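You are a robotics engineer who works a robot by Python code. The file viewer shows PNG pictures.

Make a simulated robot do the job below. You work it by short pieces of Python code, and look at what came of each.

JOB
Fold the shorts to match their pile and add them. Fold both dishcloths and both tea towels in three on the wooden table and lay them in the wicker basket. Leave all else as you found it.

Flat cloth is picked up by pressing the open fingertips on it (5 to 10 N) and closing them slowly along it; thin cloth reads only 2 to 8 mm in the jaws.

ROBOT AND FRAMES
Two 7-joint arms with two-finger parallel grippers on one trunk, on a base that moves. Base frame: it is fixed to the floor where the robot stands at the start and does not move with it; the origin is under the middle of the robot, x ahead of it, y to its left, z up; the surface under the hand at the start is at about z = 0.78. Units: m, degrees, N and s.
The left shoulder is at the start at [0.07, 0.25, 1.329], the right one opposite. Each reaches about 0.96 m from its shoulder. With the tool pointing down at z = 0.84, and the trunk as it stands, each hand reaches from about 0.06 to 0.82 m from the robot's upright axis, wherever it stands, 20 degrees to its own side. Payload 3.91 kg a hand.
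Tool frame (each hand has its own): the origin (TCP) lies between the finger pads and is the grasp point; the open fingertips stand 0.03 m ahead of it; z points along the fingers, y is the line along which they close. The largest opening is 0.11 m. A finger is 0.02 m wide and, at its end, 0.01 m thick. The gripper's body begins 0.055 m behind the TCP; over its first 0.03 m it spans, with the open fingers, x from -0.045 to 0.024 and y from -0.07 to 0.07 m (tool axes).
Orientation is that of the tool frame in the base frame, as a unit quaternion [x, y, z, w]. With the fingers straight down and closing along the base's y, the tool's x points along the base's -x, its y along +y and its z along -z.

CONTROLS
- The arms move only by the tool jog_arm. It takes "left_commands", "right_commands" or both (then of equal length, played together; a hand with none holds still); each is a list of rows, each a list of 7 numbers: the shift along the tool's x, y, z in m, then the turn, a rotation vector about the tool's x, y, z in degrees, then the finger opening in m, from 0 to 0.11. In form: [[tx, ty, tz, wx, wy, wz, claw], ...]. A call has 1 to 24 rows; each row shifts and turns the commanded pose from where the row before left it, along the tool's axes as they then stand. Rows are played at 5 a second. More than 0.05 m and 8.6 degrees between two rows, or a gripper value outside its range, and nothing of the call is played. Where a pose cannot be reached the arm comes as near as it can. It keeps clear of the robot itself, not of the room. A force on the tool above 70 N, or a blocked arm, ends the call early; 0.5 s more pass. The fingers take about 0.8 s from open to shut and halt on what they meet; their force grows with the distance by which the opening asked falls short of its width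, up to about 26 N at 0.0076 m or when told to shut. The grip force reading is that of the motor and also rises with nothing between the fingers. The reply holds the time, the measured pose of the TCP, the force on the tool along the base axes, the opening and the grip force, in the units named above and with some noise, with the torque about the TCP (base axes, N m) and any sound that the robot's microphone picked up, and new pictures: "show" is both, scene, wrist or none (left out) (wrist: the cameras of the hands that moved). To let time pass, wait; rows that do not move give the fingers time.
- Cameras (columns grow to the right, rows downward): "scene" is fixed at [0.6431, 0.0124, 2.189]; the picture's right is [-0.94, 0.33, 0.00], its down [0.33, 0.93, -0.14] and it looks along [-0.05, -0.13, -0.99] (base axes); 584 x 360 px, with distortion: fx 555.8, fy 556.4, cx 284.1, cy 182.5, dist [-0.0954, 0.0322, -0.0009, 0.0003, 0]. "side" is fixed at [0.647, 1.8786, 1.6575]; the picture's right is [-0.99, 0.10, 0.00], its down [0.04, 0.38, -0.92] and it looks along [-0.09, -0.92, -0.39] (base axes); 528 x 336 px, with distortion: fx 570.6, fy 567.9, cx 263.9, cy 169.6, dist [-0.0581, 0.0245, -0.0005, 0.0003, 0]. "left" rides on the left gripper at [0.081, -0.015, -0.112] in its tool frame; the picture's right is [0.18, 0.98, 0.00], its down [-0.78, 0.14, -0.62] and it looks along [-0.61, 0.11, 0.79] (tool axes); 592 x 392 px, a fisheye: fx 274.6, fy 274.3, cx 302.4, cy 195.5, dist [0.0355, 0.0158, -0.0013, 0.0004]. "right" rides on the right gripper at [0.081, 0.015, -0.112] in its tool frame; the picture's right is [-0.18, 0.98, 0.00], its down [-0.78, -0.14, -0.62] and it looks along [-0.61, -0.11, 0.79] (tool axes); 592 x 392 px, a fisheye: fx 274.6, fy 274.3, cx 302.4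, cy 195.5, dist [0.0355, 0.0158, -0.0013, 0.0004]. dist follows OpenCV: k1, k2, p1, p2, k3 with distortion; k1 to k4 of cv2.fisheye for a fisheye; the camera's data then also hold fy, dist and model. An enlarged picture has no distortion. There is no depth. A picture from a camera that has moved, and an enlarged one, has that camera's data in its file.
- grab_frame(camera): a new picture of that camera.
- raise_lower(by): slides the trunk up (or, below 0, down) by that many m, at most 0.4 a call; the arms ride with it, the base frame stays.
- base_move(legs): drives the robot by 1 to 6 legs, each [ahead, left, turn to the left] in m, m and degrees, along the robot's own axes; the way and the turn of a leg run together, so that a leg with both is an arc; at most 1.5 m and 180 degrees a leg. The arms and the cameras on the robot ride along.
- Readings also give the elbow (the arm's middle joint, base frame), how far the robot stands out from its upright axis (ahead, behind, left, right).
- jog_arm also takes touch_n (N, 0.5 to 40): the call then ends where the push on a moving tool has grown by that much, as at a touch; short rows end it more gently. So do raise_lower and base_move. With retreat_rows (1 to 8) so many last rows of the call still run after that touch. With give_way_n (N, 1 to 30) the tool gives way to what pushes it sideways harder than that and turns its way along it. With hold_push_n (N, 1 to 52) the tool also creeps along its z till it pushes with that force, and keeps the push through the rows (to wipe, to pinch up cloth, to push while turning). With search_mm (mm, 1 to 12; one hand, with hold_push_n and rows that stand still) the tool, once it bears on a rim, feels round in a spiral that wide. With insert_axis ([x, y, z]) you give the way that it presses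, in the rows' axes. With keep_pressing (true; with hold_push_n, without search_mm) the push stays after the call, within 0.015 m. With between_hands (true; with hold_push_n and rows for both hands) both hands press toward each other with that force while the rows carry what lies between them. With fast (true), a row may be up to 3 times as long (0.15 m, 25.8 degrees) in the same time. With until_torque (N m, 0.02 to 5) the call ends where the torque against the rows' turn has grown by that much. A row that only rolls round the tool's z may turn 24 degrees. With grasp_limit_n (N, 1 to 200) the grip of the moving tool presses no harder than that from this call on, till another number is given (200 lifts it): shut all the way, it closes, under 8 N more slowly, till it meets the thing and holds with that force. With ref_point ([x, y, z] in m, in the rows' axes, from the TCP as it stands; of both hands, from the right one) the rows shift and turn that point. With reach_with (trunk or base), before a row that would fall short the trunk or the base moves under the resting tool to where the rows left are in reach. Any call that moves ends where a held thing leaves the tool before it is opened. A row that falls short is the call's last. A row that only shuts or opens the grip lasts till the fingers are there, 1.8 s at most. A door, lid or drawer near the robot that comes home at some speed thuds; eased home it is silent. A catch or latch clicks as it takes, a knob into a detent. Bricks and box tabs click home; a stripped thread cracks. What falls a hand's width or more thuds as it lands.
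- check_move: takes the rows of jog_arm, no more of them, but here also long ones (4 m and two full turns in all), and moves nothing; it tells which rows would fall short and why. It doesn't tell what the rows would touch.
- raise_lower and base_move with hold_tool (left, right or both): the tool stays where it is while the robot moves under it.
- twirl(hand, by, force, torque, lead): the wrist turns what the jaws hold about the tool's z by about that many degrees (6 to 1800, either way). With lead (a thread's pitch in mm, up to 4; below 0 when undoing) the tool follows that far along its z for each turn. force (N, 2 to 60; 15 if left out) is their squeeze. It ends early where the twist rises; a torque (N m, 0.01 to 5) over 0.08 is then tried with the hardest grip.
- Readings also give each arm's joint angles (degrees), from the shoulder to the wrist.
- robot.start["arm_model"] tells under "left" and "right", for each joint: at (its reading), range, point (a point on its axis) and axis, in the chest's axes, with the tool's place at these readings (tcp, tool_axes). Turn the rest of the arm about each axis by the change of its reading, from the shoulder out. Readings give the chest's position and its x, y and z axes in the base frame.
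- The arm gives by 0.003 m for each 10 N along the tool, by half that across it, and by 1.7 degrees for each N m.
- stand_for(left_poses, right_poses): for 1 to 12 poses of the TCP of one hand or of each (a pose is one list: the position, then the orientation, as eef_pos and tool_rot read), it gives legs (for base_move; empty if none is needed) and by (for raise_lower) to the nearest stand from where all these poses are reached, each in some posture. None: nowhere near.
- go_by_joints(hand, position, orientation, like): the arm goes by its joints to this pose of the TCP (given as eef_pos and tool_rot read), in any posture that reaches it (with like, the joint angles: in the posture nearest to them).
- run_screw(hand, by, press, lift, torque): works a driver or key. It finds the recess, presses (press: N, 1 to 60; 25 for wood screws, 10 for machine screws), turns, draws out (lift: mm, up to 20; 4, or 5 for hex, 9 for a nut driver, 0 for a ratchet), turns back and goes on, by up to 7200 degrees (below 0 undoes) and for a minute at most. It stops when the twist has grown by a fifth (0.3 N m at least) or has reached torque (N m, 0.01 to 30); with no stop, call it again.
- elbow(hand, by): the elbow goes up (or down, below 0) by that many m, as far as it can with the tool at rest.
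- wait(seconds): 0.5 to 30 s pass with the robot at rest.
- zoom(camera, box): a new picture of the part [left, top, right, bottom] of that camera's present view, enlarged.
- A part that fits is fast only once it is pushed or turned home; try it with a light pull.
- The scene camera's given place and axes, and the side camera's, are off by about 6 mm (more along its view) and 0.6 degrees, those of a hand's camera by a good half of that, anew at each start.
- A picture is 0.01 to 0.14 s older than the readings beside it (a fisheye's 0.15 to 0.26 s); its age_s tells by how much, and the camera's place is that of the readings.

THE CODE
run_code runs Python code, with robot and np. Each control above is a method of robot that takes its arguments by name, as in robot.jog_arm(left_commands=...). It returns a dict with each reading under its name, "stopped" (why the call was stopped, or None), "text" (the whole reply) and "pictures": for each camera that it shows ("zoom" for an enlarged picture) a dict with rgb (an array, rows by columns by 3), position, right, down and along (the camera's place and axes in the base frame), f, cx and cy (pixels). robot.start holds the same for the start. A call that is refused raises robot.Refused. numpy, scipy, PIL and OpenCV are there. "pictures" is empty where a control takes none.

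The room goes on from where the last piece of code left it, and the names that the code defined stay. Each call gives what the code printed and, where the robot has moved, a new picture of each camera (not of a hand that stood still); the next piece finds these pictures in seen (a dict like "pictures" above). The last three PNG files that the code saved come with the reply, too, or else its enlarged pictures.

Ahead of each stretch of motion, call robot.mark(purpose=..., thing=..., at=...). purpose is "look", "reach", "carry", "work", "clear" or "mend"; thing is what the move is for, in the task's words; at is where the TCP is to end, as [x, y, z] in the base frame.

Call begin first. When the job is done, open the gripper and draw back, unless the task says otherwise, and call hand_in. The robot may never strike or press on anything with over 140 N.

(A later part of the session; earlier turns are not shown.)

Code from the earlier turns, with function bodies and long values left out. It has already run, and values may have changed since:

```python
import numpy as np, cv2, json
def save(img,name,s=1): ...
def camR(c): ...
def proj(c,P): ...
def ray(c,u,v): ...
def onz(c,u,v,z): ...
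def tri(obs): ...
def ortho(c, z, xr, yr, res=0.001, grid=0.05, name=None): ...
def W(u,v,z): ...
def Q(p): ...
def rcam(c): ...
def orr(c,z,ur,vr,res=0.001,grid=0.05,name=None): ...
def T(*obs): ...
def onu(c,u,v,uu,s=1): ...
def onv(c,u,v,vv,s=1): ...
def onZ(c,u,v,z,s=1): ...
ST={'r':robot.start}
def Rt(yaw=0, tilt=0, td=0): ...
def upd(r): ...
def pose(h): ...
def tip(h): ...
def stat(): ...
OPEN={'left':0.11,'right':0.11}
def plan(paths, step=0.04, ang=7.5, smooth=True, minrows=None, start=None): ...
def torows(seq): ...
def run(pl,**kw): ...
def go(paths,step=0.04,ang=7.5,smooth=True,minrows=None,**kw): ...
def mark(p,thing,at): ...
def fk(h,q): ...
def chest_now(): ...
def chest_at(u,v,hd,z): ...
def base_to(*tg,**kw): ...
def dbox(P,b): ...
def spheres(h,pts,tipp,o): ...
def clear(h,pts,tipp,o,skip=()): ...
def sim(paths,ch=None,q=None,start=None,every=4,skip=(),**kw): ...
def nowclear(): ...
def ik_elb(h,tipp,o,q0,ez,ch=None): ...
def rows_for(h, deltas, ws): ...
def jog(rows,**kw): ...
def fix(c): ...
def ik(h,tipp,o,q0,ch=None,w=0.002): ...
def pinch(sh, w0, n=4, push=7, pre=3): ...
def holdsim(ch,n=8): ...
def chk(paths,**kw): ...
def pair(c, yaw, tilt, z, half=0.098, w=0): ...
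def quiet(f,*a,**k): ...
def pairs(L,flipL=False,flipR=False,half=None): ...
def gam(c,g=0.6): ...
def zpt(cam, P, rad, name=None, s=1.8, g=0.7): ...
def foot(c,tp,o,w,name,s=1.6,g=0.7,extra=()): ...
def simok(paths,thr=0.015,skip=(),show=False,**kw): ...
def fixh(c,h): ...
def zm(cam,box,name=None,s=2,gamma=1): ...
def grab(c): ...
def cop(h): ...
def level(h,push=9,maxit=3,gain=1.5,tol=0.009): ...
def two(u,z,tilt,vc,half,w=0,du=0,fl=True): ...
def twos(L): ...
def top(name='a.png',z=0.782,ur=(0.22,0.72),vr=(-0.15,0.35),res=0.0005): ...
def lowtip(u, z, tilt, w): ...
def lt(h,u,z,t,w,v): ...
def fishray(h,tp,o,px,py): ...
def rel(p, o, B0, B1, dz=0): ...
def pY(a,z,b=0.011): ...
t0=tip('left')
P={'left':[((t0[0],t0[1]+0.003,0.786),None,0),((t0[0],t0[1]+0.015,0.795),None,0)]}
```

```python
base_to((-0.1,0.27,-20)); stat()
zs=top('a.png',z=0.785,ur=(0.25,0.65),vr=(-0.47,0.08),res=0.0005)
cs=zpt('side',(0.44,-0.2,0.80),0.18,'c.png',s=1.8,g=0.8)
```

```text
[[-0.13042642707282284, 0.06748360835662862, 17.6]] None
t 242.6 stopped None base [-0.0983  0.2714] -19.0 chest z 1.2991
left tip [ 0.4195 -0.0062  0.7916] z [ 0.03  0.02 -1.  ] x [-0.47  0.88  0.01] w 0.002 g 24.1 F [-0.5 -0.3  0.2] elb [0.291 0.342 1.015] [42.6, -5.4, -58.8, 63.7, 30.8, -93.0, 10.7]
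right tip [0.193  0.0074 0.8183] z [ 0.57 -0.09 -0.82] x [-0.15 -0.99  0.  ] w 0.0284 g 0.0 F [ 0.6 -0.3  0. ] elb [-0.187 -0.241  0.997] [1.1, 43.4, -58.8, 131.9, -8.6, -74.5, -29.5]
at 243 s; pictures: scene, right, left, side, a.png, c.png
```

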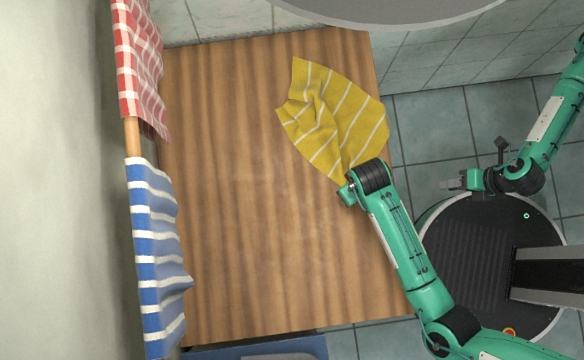

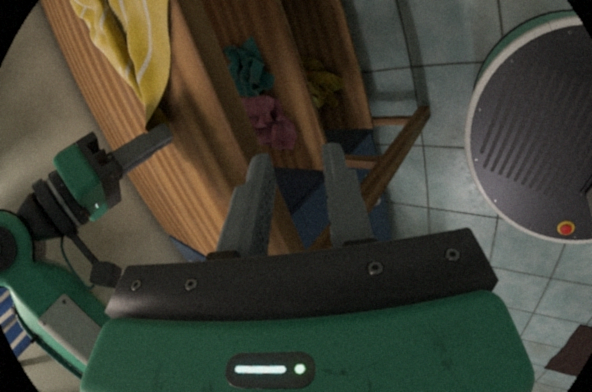

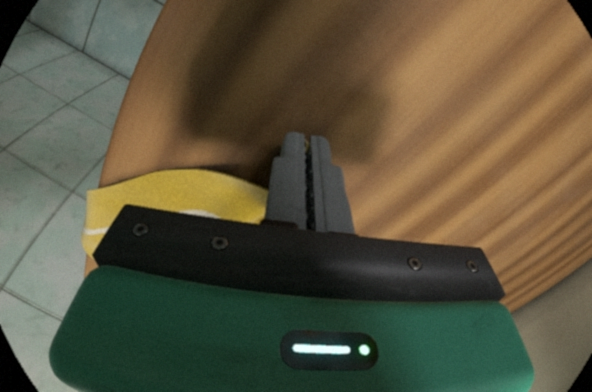

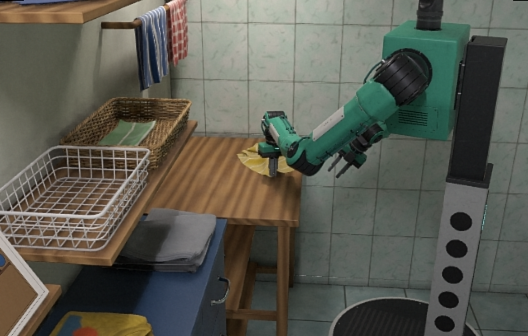

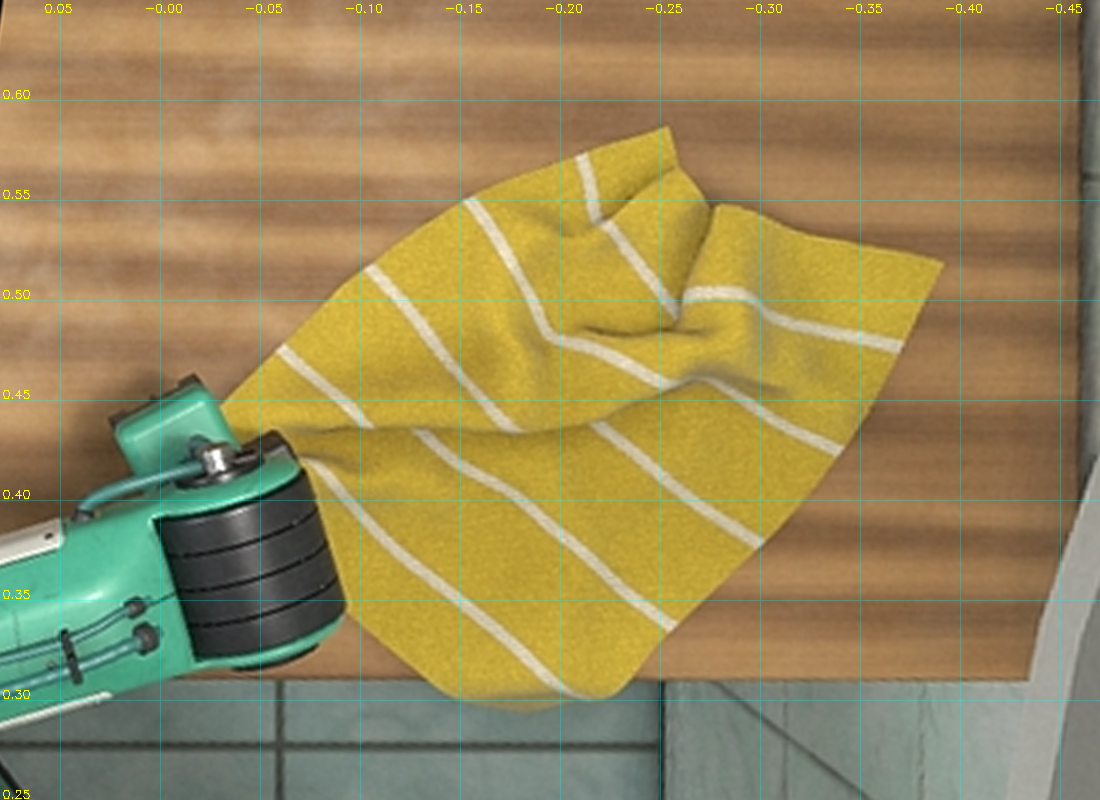

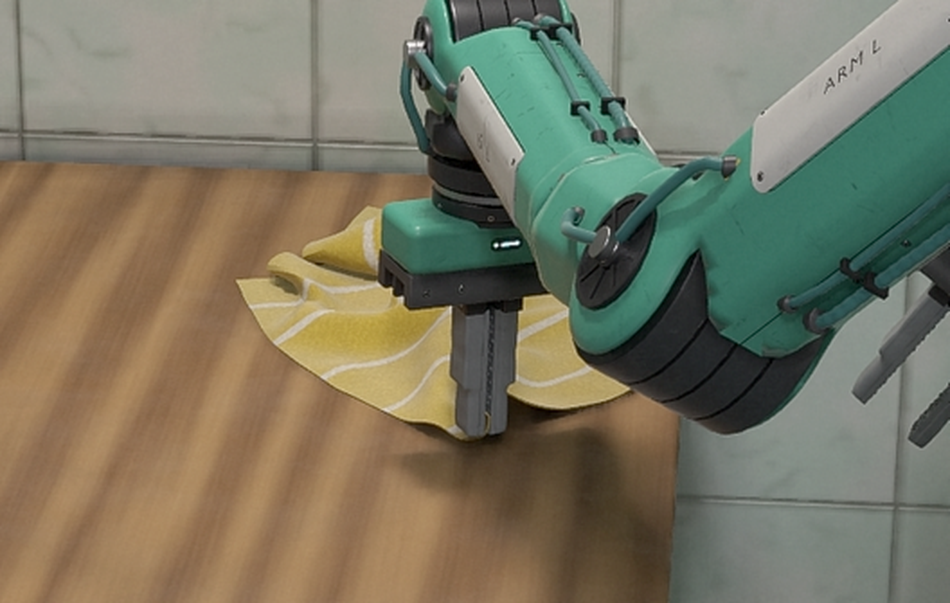

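```python
td=-28; dv=np.array([np.cos(np.radians(td)),np.sin(np.radians(td))])
def ltd(h,p,z,t,w,td):
    d=np.array([np.cos(np.radians(td)),np.sin(np.radians(td))]); q=np.array(p)+d*np.cos(np.radians(t))*w/2
    return ((q[0],q[1],z+np.sin(np.radians(t))*w/2),Rt((-90 if h=='left' else 90)+td,t,td),w)
P={'right':[((0.235,-0.10,0.79),Rt(90-14,70,-14),0.05),ltd('right',(0.268,-0.168),0.73,100,0.065,td)]}
if simok(P,show=True,skip=('table',)):
    mark('reach','yellow dishcloth',(0.238,-0.152,0.757)); go(P); stat()
cr=grab('right'); save(255*(cr['rgb']/255.)**0.6,'b.png',1.8)
zs=top('a.png',z=0.76,ur=(0.18,0.42),vr=(-0.32,-0.04),res=0.0003)
cs=zpt('side',(0.29,-0.18,0.77),0.09,'c.png',s=1.8,g=0.7)
```

```text
r 0 [0.19 0.01 0.82] e0.000 elb [-0.19 -0.24  1.  ] [  1  43 -59 131  -8 -74 -30] (0.156, 'swall', 'elbow')
r 3 [ 0.22 -0.06  0.8 ] e0.000 elb [-0.23 -0.26  1.02] [ -7  48 -54 122 -36 -53 -11] (0.144, 'swall', 'elbow')
r 6 [ 0.24 -0.12  0.78] e0.000 elb [-0.24 -0.23  1.  ] [-10  45 -50 107 -72 -49  19] (0.167, 'swall', 'elbow')
r 9 [ 0.26 -0.16  0.77] e0.000 elb [-0.21 -0.2   0.97] [ -5  37 -52  89 -95 -63  40] (0.201, 'swall', 'elbow')
r 10 [ 0.26 -0.17  0.76] e0.000 elb [-0.19 -0.18  0.96] [  -3   34  -53   81 -100  -69   45] (0.215, 'swall', 'elbow')
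right worst (0.142, 'swall', 'elbow', 2)

t 245.2 stopped None base [-0.0983  0.2713] -19.0 chest z 1.2994
left tip [ 0.4195 -0.0062  0.7919] z [ 0.03  0.02 -1.  ] x [-0.47  0.88  0.01] w 0.002 g 24.7 F [-0.3 -0.2  0.1] elb [0.291 0.342 1.015] [42.6, -5.4, -58.8, 63.7, 30.8, -93.0, 10.7]
right tip [ 0.2632 -0.1648  0.762 ] z [ 0.87 -0.46  0.18] x [-0.46 -0.89 -0.  ] w 0.0654 g 0.1 F [ 1.1 -0.1  0.6] elb [-0.202 -0.168  0.952] [-5.8, 31.8, -47.8, 81.6, -104.1, -65.8, 46.4]
at 245 s; pictures: scene, right, side, b.png, a.png, c.png
```

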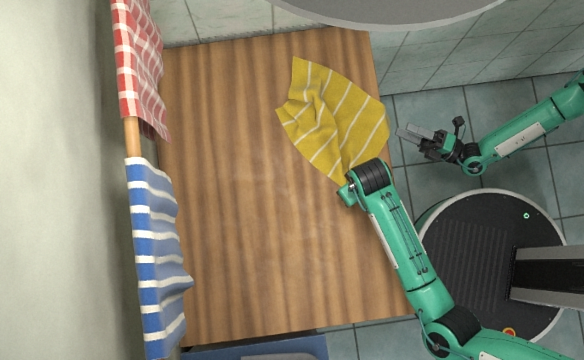

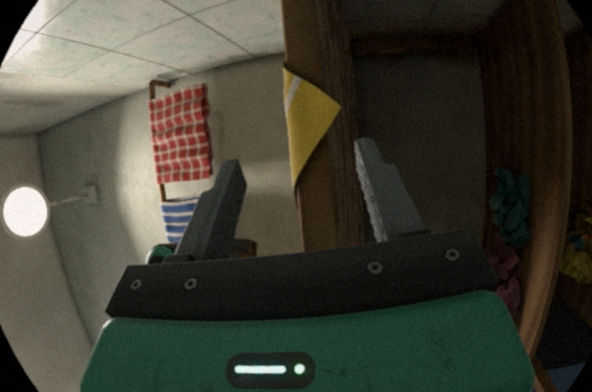

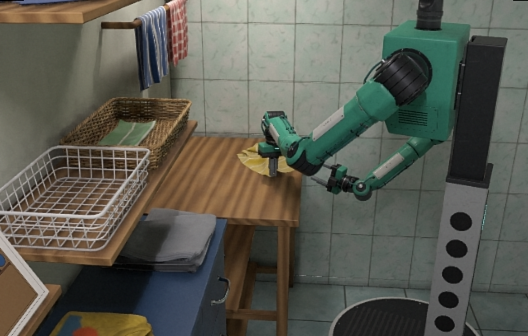

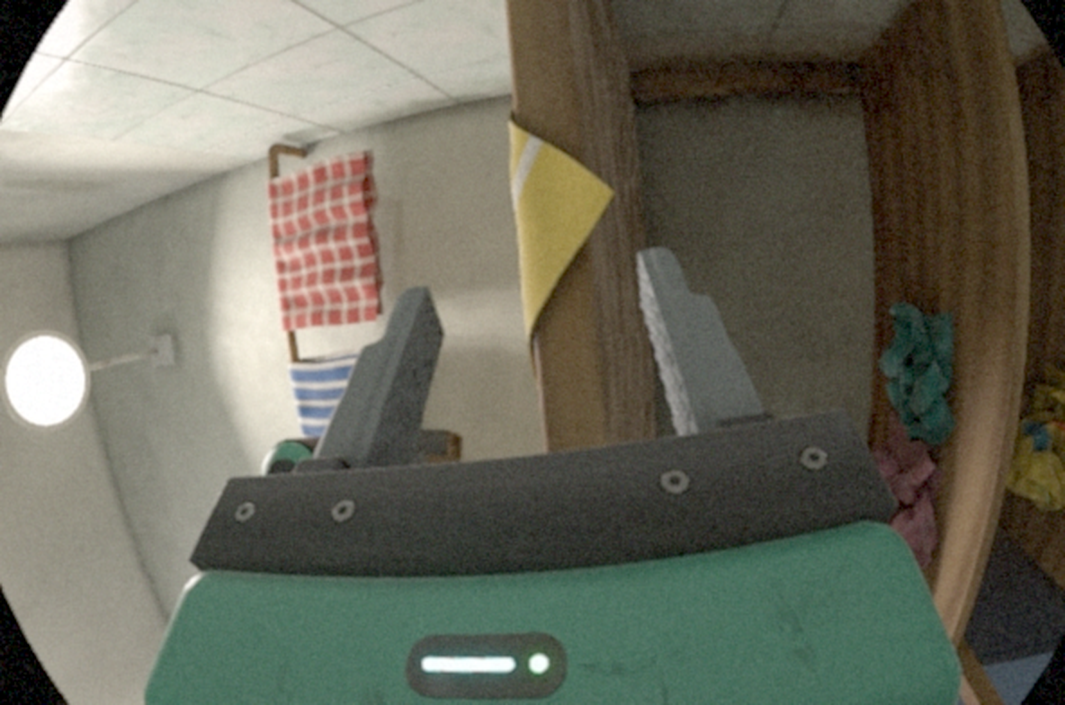

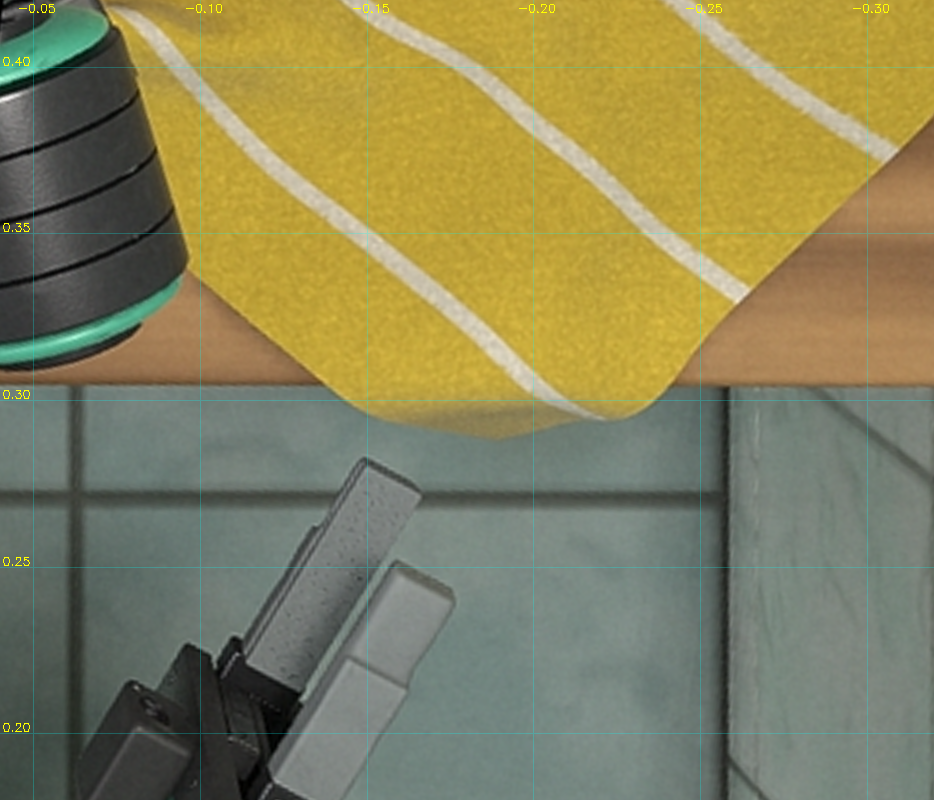

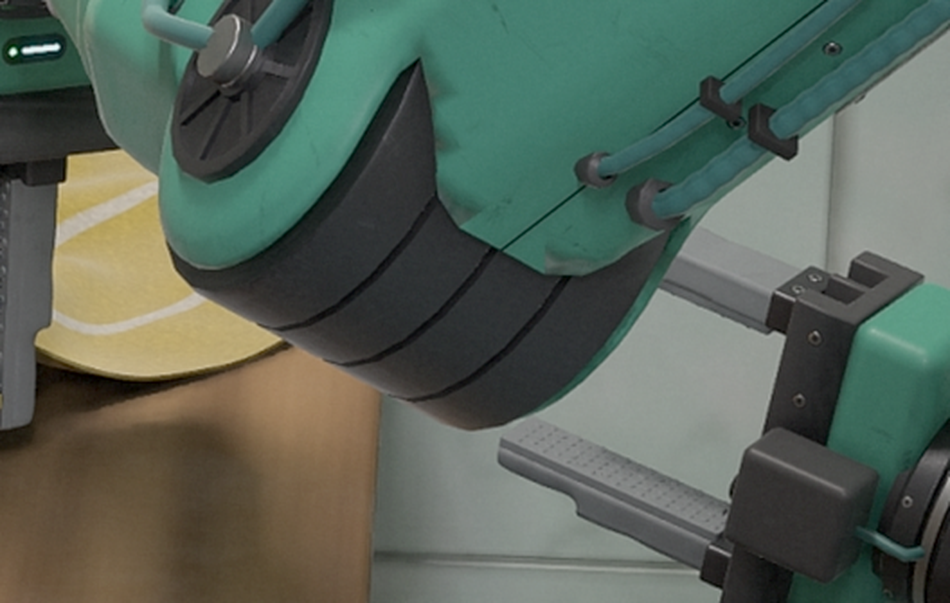

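```python
print(onu(cr,612,191,0.282,1.8))
P={'right':[ltd('right',(0.288,-0.196),0.728,100,0.065,td),ltd('right',(0.2995,-0.203),0.734,100,0.065,td),ltd('right',(0.299,-0.203),0.746,100,0.065,td),ltd('right',(0.291,-0.203),0.758,100,0.06,td),ltd('right',(0.286,-0.203),0.771,98,0.045,td),ltd('right',(0.285,-0.203),0.781,95,0.02,td)]}
if simok(P,skip=('table',)):
    mark('reach','yellow dishcloth',(0.258,-0.189,0.785)); go(P,step=0.012,minrows=[2,1,2,2,2,2]); stat()
z2=zm('right',(230,70,400,240),'b.png',1.6,0.55)
zs=top('a.png',z=0.78,ur=(0.18,0.42),vr=(-0.32,-0.04),res=0.0003)
```

```text
[ 0.282  -0.1986  0.7378]
right worst (0.202, 'swall', 'elbow', 6)
t 248.1 stopped None base [-0.0983  0.2713] -19.0 chest z 1.2994
left tip [ 0.4193 -0.0061  0.7919] z [ 0.03  0.02 -1.  ] x [-0.47  0.88  0.01] w 0.002 g 25.1 F [-0.4 -0.3  0.2] elb [0.291 0.342 1.015] [42.6, -5.3, -58.8, 63.8, 30.8, -93.0, 10.7]
right tip [ 0.2833 -0.2029  0.7909] z [ 0.88 -0.47  0.08] x [-0.47 -0.88 -0.  ] w 0.0203 g 0.0 F [ 1.1 -0.1  0.6] elb [-0.21  -0.196  0.97 ] [-6.0, 36.4, -43.4, 89.6, -94.3, -57.4, 39.5]
at 248 s; pictures: scene, right, side, b.png, a.png
```

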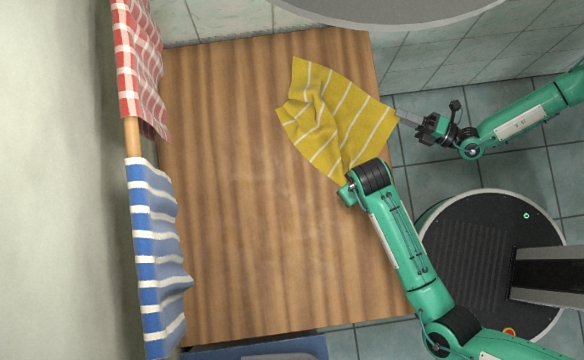

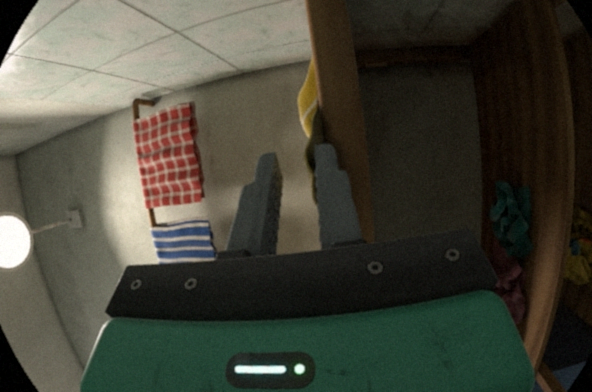

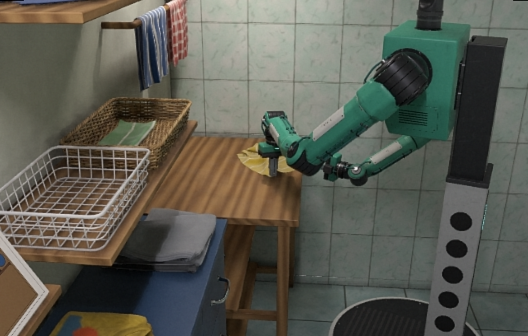

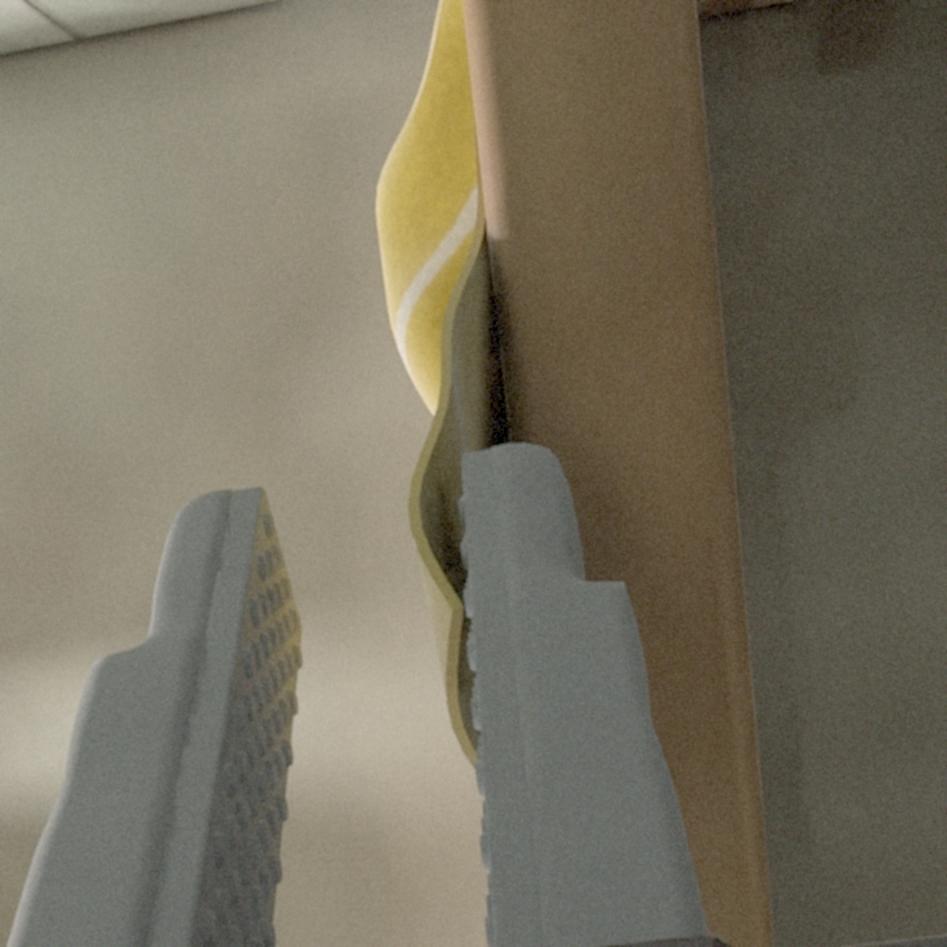

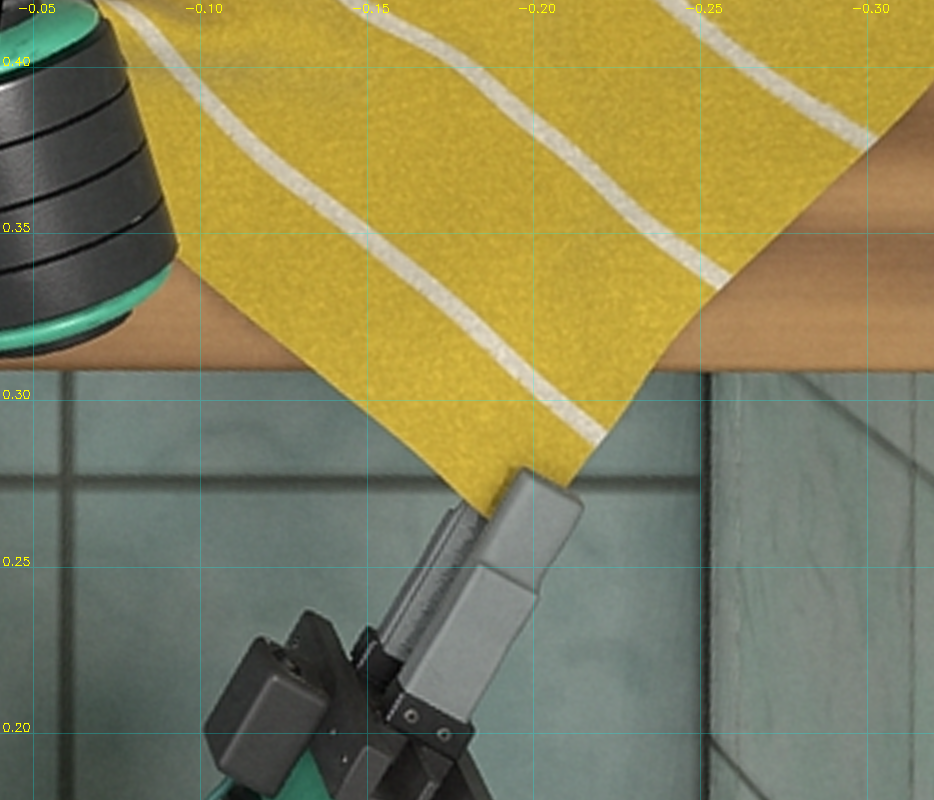

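```python
go({'right':[ltd('right',(0.286,-0.203),0.784,95,0.0,td),(None,None,0)]},minrows=[2,2]); stat()
vc,hf=0.12,0.124
P1={'left':[((0.385,0.08,0.85),Rt(-75,15),0),((0.29,vc+hf,0.93),Rt(-90,35),0)],'right':[((0.285,-0.135,0.85),Rt(90-18,70,-18),0),((0.29,vc-hf,0.93),Rt(90,35),0)]}
q=sim(P1,every=4,skip=('table',))
st={h:P1[h][-1] for h in P1}
L=[(0.27,0.92,35,vc,hf,0),(0.42,0.83,20,vc,hf,0),(0.58,0.795,10,vc,hf,0),(0.53,0.86,20,vc,hf,0),(0.45,0.86,30,vc,hf,0),(0.40,0.795,42,vc,hf,0),(0.30,0.818,66,vc,hf,0.04),(0.268,0.762,100,vc,hf,0.06),(0.30,0.79,100,vc,hf,0),(0.187,0.795,80,vc,hf,0),(0.245,0.857,50,vc,hf,0),(0.35,0.80,-15,vc,hf,0)]
q2=sim(twos(L),q=q,start=st,every=4,skip=('table',))
```

```text
t 249.0 stopped None base [-0.0983  0.2713] -19.0 chest z 1.2994
left tip [ 0.4193 -0.0061  0.7919] z [ 0.03  0.02 -1.  ] x [-0.47  0.88  0.01] w 0.002 g 24.3 F [-0.3 -0.3  0.1] elb [0.291 0.342 1.015] [42.6, -5.3, -58.8, 63.8, 30.8, -93.0, 10.7]
right tip [ 0.2865 -0.2032  0.784 ] z [ 0.88 -0.47  0.08] x [-0.47 -0.88 -0.  ] w 0.002 g 26.3 F [ 0.9 -0.4  0.6] elb [-0.206 -0.193  0.967] [-5.4, 35.7, -43.7, 88.0, -94.9, -57.4, 40.4]
l 0 [ 0.42 -0.01  0.79] e0.000 elb [0.29 0.34 1.02] [ 43  -6 -59  63  31 -93  10] (0.266, 'shelf', 'fore')
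l 4 [0.38 0.08 0.85] e0.000 elb [0.31 0.44 1.  ] [  40   10  -66   96   25 -101   11] (0.253, 'cab', 'elbow')
l 8 [0.33 0.18 0.9 ] e0.000 elb [0.32 0.53 1.01] [  40   22  -78  123   17 -113   14] (0.243, 'shelf', 'elbow')
l 10 [0.29 0.24 0.93] e0.000 elb [0.39 0.54 1.1 ] [  56   27 -100  136   21 -115   31] (0.168, 'shelf', 'elbow')
left worst (0.168, 'shelf', 'elbow', 10)
r 0 [ 0.29 -0.2   0.78] e0.000 elb [-0.2  -0.19  0.97] [ -5  35 -44  87 -95 -57  41] (0.206, 'swall', 'elbow')
r 4 [ 0.28 -0.14  0.85] e0.000 elb [-0.22 -0.26  1.02] [ -4  48 -47 117 -46 -50  -1] (0.138, 'swall', 'elbow')
r 8 [ 0.29 -0.05  0.91] e0.000 elb [-0.13 -0.29  1.04] [ 15  49 -56 132   0 -69 -32] (0.106, 'swall', 'elbow')
r 10 [ 0.29 -0.    0.93] e0.000 elb [-0.07 -0.28  1.03] [ 25  43 -57 134  19 -83 -40] (0.12, 'swall', 'elbow')
right worst (0.106, 'swall', 'elbow', 8)
l 0 [0.29 0.24 0.93] e0.000 elb [0.39 0.54 1.1 ] [  57   27 -101  136   22 -115   32] (0.165, 'shelf', 'elbow')
l 4 [0.34 0.24 0.86] e0.000 elb [0.4  0.57 1.14] [  64   33 -106  125   31  -92   30] (0.151, 'baskets', 'elbow')
l 8 [0.5  0.24 0.81] e0.000 elb [0.41 0.59 1.16] [  67   35 -101   98   49  -69    4] (0.142, 'shelf', 'fore')
l 12 [0.57 0.24 0.81] e0.000 elb [0.41 0.57 1.17] [ 68  33 -99  84  59 -65  -9] (0.077, 'shelf', 'fore')
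l 16 [0.45 0.24 0.86] e0.000 elb [0.41 0.59 1.16] [  66   36 -103  114   31  -83   19] (0.148, 'baskets', 'elbow')
l 20 [0.38 0.24 0.8 ] e0.000 elb [0.38 0.55 1.08] [  54   28 -114  113    2  -98   35] (0.178, 'shelf', 'elbow')
l 24 [0.29 0.24 0.81] e0.000 elb [0.26 0.56 0.97] [  29   23 -106  108  -43 -115   22] (0.27, 'handles', 'elbow')
l 28 [0.27 0.24 0.76] e0.000 elb [0.17 0.53 0.92] [  15   16 -101   78  -74 -115   28] (0.312, 'handles', 'elbow')
l 32 [0.22 0.24 0.79] e0.000 elb [0.12 0.57 0.92] [   7   19  -94   95  -75 -110   17] (0.35, 'handles', 'elbow')
l 36 [0.23 0.24 0.85] e0.000 elb [0.11 0.61 0.92] [   2   23  -79  122  -53 -104   -3] (0.369, 'handles', 'elbow')
l 40 [0.28 0.24 0.85] e0.000 elb [0.12 0.59 0.92] [   4   21  -55  129  -13 -106  -18] (0.305, 'cab', 'body')
l 44 [0.33 0.24 0.83] e0.000 elb [0.16 0.55 0.92] [  11   16  -36  115   22 -113  -27] (0.205, 'cab', 'body')
l 46 [0.35 0.24 0.8 ] e0.000 elb [0.19 0.53 0.93] [  15   15  -32  101   35 -114  -31] (0.146, 'cab', 'body')
left worst (0.068, 'shelf', 'fore', 11)
r 0 [ 0.29 -0.    0.93] e0.000 elb [-0.07 -0.28  1.03] [ 25  43 -57 134  19 -83 -40] (0.12, 'swall', 'elbow')
r 4 [ 0.34 -0.    0.86] e0.000 elb [-0.02 -0.25  1.01] [ 29  35 -58 117  26 -81 -46] (0.148, 'swall', 'elbow')
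r 8 [ 0.5  -0.    0.81] e0.000 elb [ 0.11 -0.17  1.02] [ 43  17 -59  79  36 -78 -60] (0.227, 'swall', 'elbow')
r 12 [ 0.57 -0.    0.81] e0.000 elb [ 0.17 -0.12  1.06] [ 51   7 -58  57  39 -75 -68] (0.249, 'towels', 'wrist')
r 16 [ 0.45 -0.    0.86] e0.000 elb [ 0.04 -0.22  1.01] [ 36  26 -57 101  26 -75 -52] (0.183, 'swall', 'elbow')
r 20 [ 0.38 -0.    0.8 ] e0.000 elb [-0.09 -0.22  0.97] [ 16  34 -57 108  -3 -53 -40] (0.178, 'swall', 'elbow')
r 24 [ 0.29 -0.    0.81] e0.000 elb [-0.24 -0.17  0.96] [-13  33 -41 112 -57 -28 -11] (0.233, 'swall', 'elbow')
r 28 [ 0.27 -0.    0.76] e0.000 elb [-0.19 -0.18  0.95] [  -2   32  -61   84 -119  -57   54] (0.223, 'swall', 'elbow')
r 32 [ 0.22 -0.    0.79] e0.000 elb [-0.25 -0.21  0.99] [ -12   41  -56  104 -103  -45   36] (0.193, 'swall', 'elbow')
r 36 [ 0.23 -0.    0.85] e0.000 elb [-0.2  -0.27  1.03] [  0  50 -61 129 -32 -52 -19] (0.126, 'swall', 'elbow')
r 40 [ 0.28 -0.    0.85] e0.000 elb [-0.07 -0.27  1.02] [ 24  42 -62 126  19 -78 -40] (0.125, 'swall', 'elbow')
r 44 [ 0.33 -0.    0.83] e0.000 elb [ 0.04 -0.23  1.02] [ 37  28 -60 102  46 -98 -50] (0.171, 'swall', 'elbow')
r 46 [ 0.35 -0.    0.8 ] e0.000 elb [ 0.09 -0.19  1.02] [  42   21  -62   84   54 -103  -56] (0.207, 'swall', 'elbow')
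right worst (0.116, 'swall', 'elbow', 1)
at 249 s; pictures: scene, right, side
```

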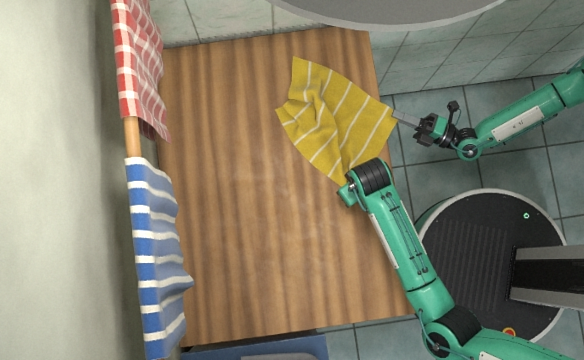

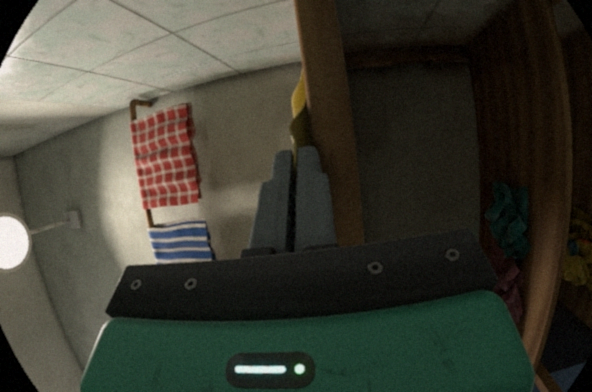

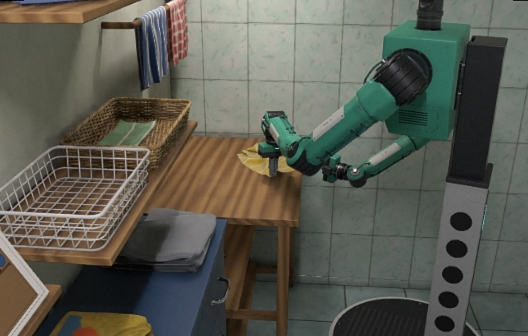

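```python
mark('work','yellow dishcloth',(0.25,0.24,1.14))
r=upd(robot.raise_lower(by=0.20)); base_to((-0.118,0.2,-10)); stat()
vc,hf=0.115,0.123
P1={'left':[((0.36,0.09,1.07),Rt(-75,25),0),((0.275,vc+hf,1.115),Rt(-90,42),0)],'right':[((0.31,-0.145,1.07),Rt(90-10,66,-10),0),((0.275,vc-hf,1.115),Rt(90,42),0)]}
pl=plan(P1); print(np.round([np.linalg.norm((a[0]+a[1].apply([0,0,0.03]))-(b[0]+b[1].apply([0,0,0.03]))) for a,b in zip(pl['left'],pl['right'])],3))
ok=simok(P1,show=True)
```

```text
[[-0.0012700830741089592, -0.07400563611607372, 9.0]] None
t 253.8 stopped None base [-0.1222  0.1984] -9.9 chest z 1.4992
left tip [0.4369 0.0066 0.9918] z [ 0.03  0.03 -1.  ] x [-0.6   0.8   0.01] w 0.002 g 24.3 F [-0.5 -0.6  0. ] elb [0.253 0.331 1.214] [42.5, -5.3, -58.8, 63.9, 30.7, -93.1, 10.7]
right tip [ 0.3368 -0.2093  0.9832] z [ 0.94 -0.32  0.08] x [-0.32 -0.95  0.  ] w 0.002 g 26.5 F [0.7 0.4 0.7] elb [-0.149 -0.28   1.169] [-5.1, 36.2, -44.4, 88.0, -94.8, -57.6, 40.6]
[0.238 0.238 0.238 0.238 0.239 0.24  0.242 0.243 0.244 0.245 0.246]
l 0 [0.44 0.01 0.99] e0.000 elb [0.25 0.33 1.22] [ 43  -6 -59  63  31 -93  10] (0.274, 'baskets', 'fore')
l 3 [0.39 0.05 1.04] e0.000 elb [0.25 0.4  1.2 ] [ 40   5 -68  91  24 -99  11] (0.292, 'baskets', 'fore')
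l 6 [0.34 0.11 1.08] e0.000 elb [0.26 0.48 1.21] [  40   16  -77  113   15 -104   10] (0.296, 'baskets', 'elbow')
l 9 [0.29 0.2  1.11] e0.000 elb [0.25 0.55 1.22] [  40   28  -88  131    3 -110   10] (0.303, 'baskets', 'elbow')
l 10 [0.28 0.24 1.12] e0.000 elb [0.24 0.59 1.23] [  40   33  -93  137   -3 -111    9] (0.312, 'baskets', 'elbow')
left worst (0.274, 'baskets', 'fore', 0)
r 0 [ 0.34 -0.21  0.98] e0.000 elb [-0.15 -0.28  1.17] [ -5  36 -44  87 -95 -57  41] (0.117, 'swall', 'elbow')
r 3 [ 0.32 -0.18  1.04] e0.000 elb [-0.17 -0.34  1.21] [ -8  46 -43 112 -61 -50  11] (0.063, 'swall', 'elbow')
r 6 [ 0.3  -0.13  1.08] e0.000 elb [-0.14 -0.37  1.24] [  0  52 -49 128 -29 -59 -13] (0.033, 'swall', 'elbow')
r 9 [ 0.28 -0.04  1.11] e0.000 elb [-0.08 -0.34  1.21] [  9  45 -55 136  -8 -77 -29] (0.06, 'swall', 'elbow')
r 10 [ 0.27 -0.01  1.11] e0.000 elb [-0.06 -0.32  1.19] [ 12  39 -56 137  -3 -84 -33] (0.084, 'swall', 'elbow')
right worst (0.033, 'swall', 'elbow', 6)
at 254 s; pictures: scene, right, left, side
```

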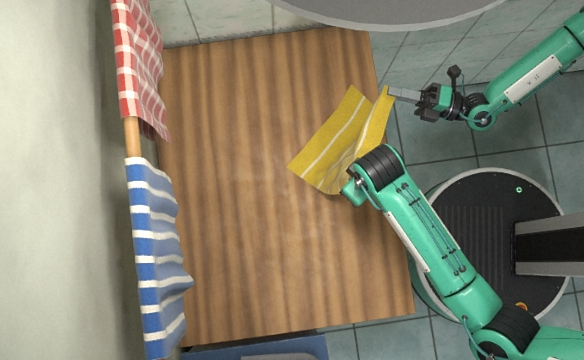

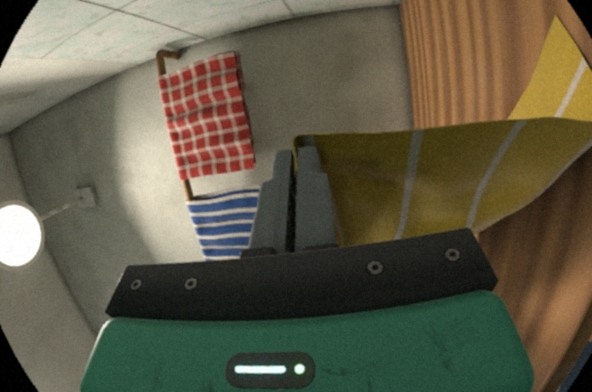

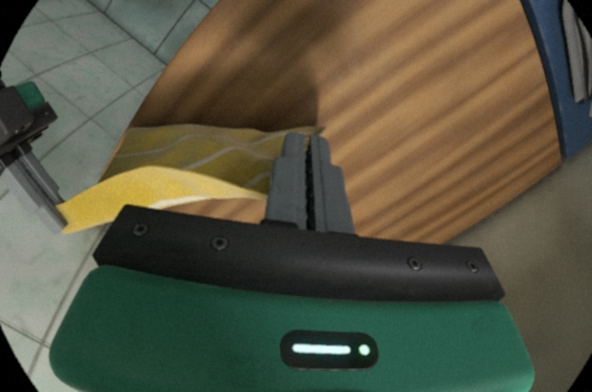

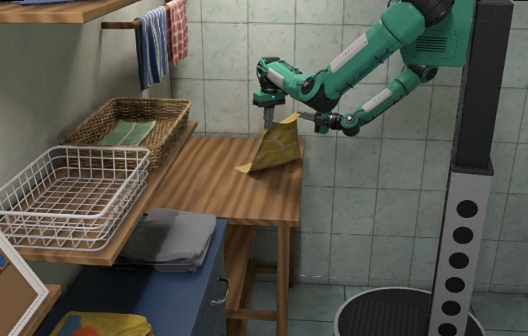

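```python
P1={'left':[((0.38,0.185,1.03),Rt(-78,25),0),((0.278,vc+hf,1.108),Rt(-90,45),0)],'right':[((0.335,-0.052,1.03),Rt(90-6,58,-6),0),((0.278,vc-hf,1.108),Rt(90,45),0)]}
pl=plan(P1); print(np.round([np.linalg.norm((a[0]+a[1].apply([0,0,0.03]))-(b[0]+b[1].apply([0,0,0.03]))) for a,b in zip(pl['left'],pl['right'])],3))
if simok(P1,thr=0.06,show=True): go(P1); stat()
cs=zpt('side',(0.30,0.12,0.95),0.22,'c.png',s=1.8,g=0.8)
```

```text
[0.238 0.241 0.242 0.242 0.242 0.241 0.241 0.242 0.243 0.244 0.246]
l 0 [0.44 0.01 0.99] e0.000 elb [0.25 0.33 1.22] [ 43  -6 -59  63  31 -93  10] (0.274, 'baskets', 'fore')
l 3 [0.42 0.11 1.  ] e0.000 elb [0.25 0.45 1.19] [ 38  12 -65  90  26 -94   6] (0.235, 'shelf', 'body')
l 6 [0.38 0.18 1.03] e0.000 elb [0.23 0.55 1.2 ] [ 35  26 -71 111  17 -93   3] (0.242, 'shelf', 'body')
l 9 [0.31 0.23 1.08] e0.000 elb [0.21 0.59 1.21] [  33   33  -82  130   -3 -103    4] (0.325, 'baskets', 'body')
l 10 [0.28 0.24 1.11] e0.000 elb [0.21 0.59 1.21] [  32   33  -88  135  -12 -109    3] (0.347, 'baskets', 'elbow')
left worst (0.231, 'shelf', 'body', 4)
r 0 [ 0.34 -0.21  0.98] e0.000 elb [-0.15 -0.28  1.17] [ -5  36 -44  87 -95 -57  41] (0.117, 'swall', 'elbow')
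r 3 [ 0.34 -0.12  1.  ] e0.000 elb [-0.15 -0.28  1.17] [ -6  36 -47 105 -65 -49   8] (0.117, 'swall', 'elbow')
r 6 [ 0.34 -0.05  1.03] e0.000 elb [-0.1  -0.3   1.18] [  3  38 -53 118 -28 -59 -20] (0.099, 'swall', 'elbow')
r 9 [ 0.3  -0.01  1.08] e0.000 elb [-0.08 -0.31  1.18] [  8  39 -55 131 -13 -74 -31] (0.093, 'swall', 'elbow')
r 10 [ 0.28 -0.01  1.11] e0.000 elb [-0.08 -0.31  1.18] [  9  39 -55 136  -8 -80 -34] (0.09, 'swall', 'elbow')
right worst (0.09, 'swall', 'elbow', 10)

t 257.9 stopped None base [-0.1221  0.1987] -9.9 chest z 1.4996
left tip [0.2768 0.2391 1.1074] z [ 0.7   0.01 -0.71] x [-0.01  1.    0.  ] w 0.002 g 24.9 F [-0.9 -1.2 -0.1] elb [0.207 0.594 1.203] [31.7, 32.2, -87.7, 135.4, -12.4, -109.7, 2.5]
right tip [ 0.2769 -0.007   1.1079] z [ 0.71  0.   -0.7 ] x [ 0. -1.  0.] w 0.002 g 25.7 F [ 0.4 -0.   0.6] elb [-0.097 -0.295  1.175] [4.6, 37.5, -51.1, 136.7, -8.7, -78.8, -37.2]
at 258 s; pictures: scene, right, left, side, c.png
```

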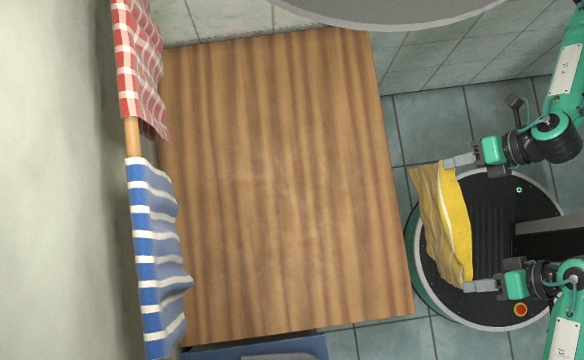

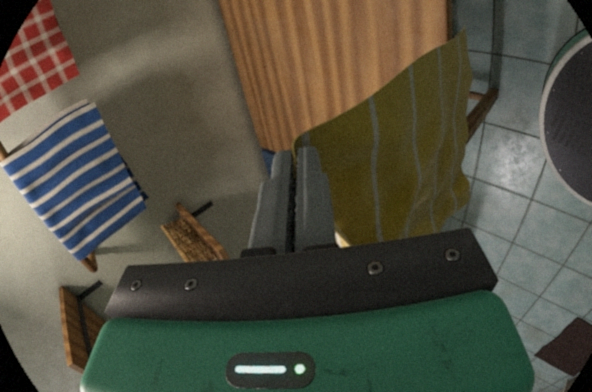

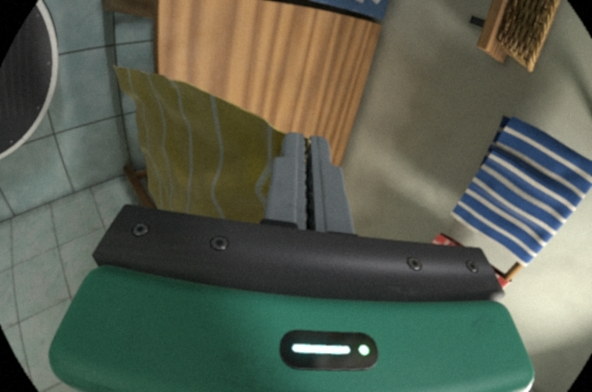

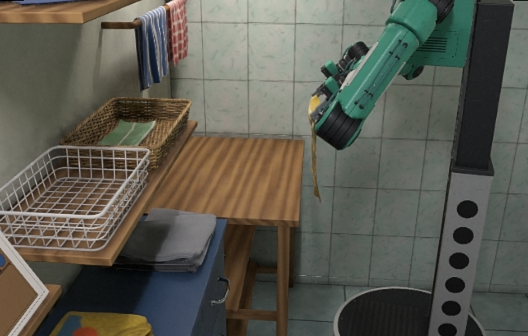

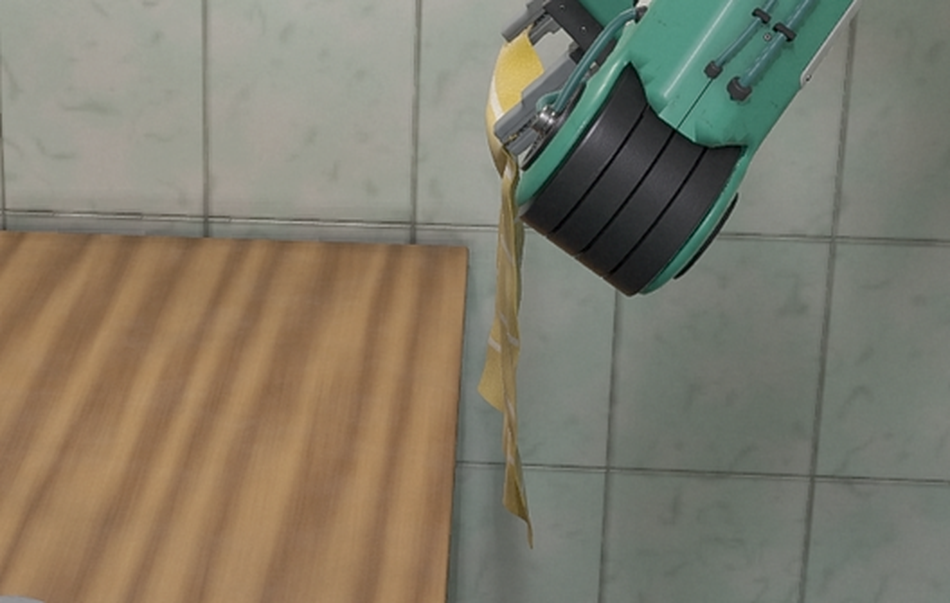

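```python
r=upd(robot.raise_lower(by=-0.18))
hf=0.1255
L=[(0.33,0.875,36,vc,hf,0),(0.43,0.825,22,vc,hf,0),(0.555,0.80,12,vc,hf,0)]
if simok(twos(L),skip=('table',),step=0.03):
    mark('work','yellow dishcloth',(0.55,0.24,0.83)); go(twos(L),step=0.03); stat()
zs=top('a.png',z=0.782,ur=(0.24,0.64),vr=(-0.1,0.33),res=0.0004)
cs=zpt('side',(0.42,0.2,0.79),0.17,'c.png',s=1.8,g=0.8)
```

```text
left worst (0.106, 'shelf', 'wrist', 12) | right worst (0.103, 'swall', 'elbow', 0)
t 268.0 stopped None base [-0.1221  0.1987] -9.9 chest z 1.3188
left tip [0.5563 0.2396 0.8   ] z [ 0.21  0.   -0.98] x [0. 1. 0.] w 0.002 g 24.4 F [-0.5 -0.8  0.2] elb [0.293 0.537 1.079] [48.2, 25.6, -69.0, 77.4, 42.9, -75.8, -31.1]
right tip [ 0.5558 -0.0109  0.7978] z [ 0.21 -0.   -0.98] x [-0. -1.  0.] w 0.002 g 25.7 F [-0.3 -0.3  0. ] elb [ 0.168 -0.161  1.034] [42.2, 9.7, -48.2, 63.7, 30.2, -78.9, -63.5]
at 268 s; pictures: scene, right, left, side, a.png, c.png
```

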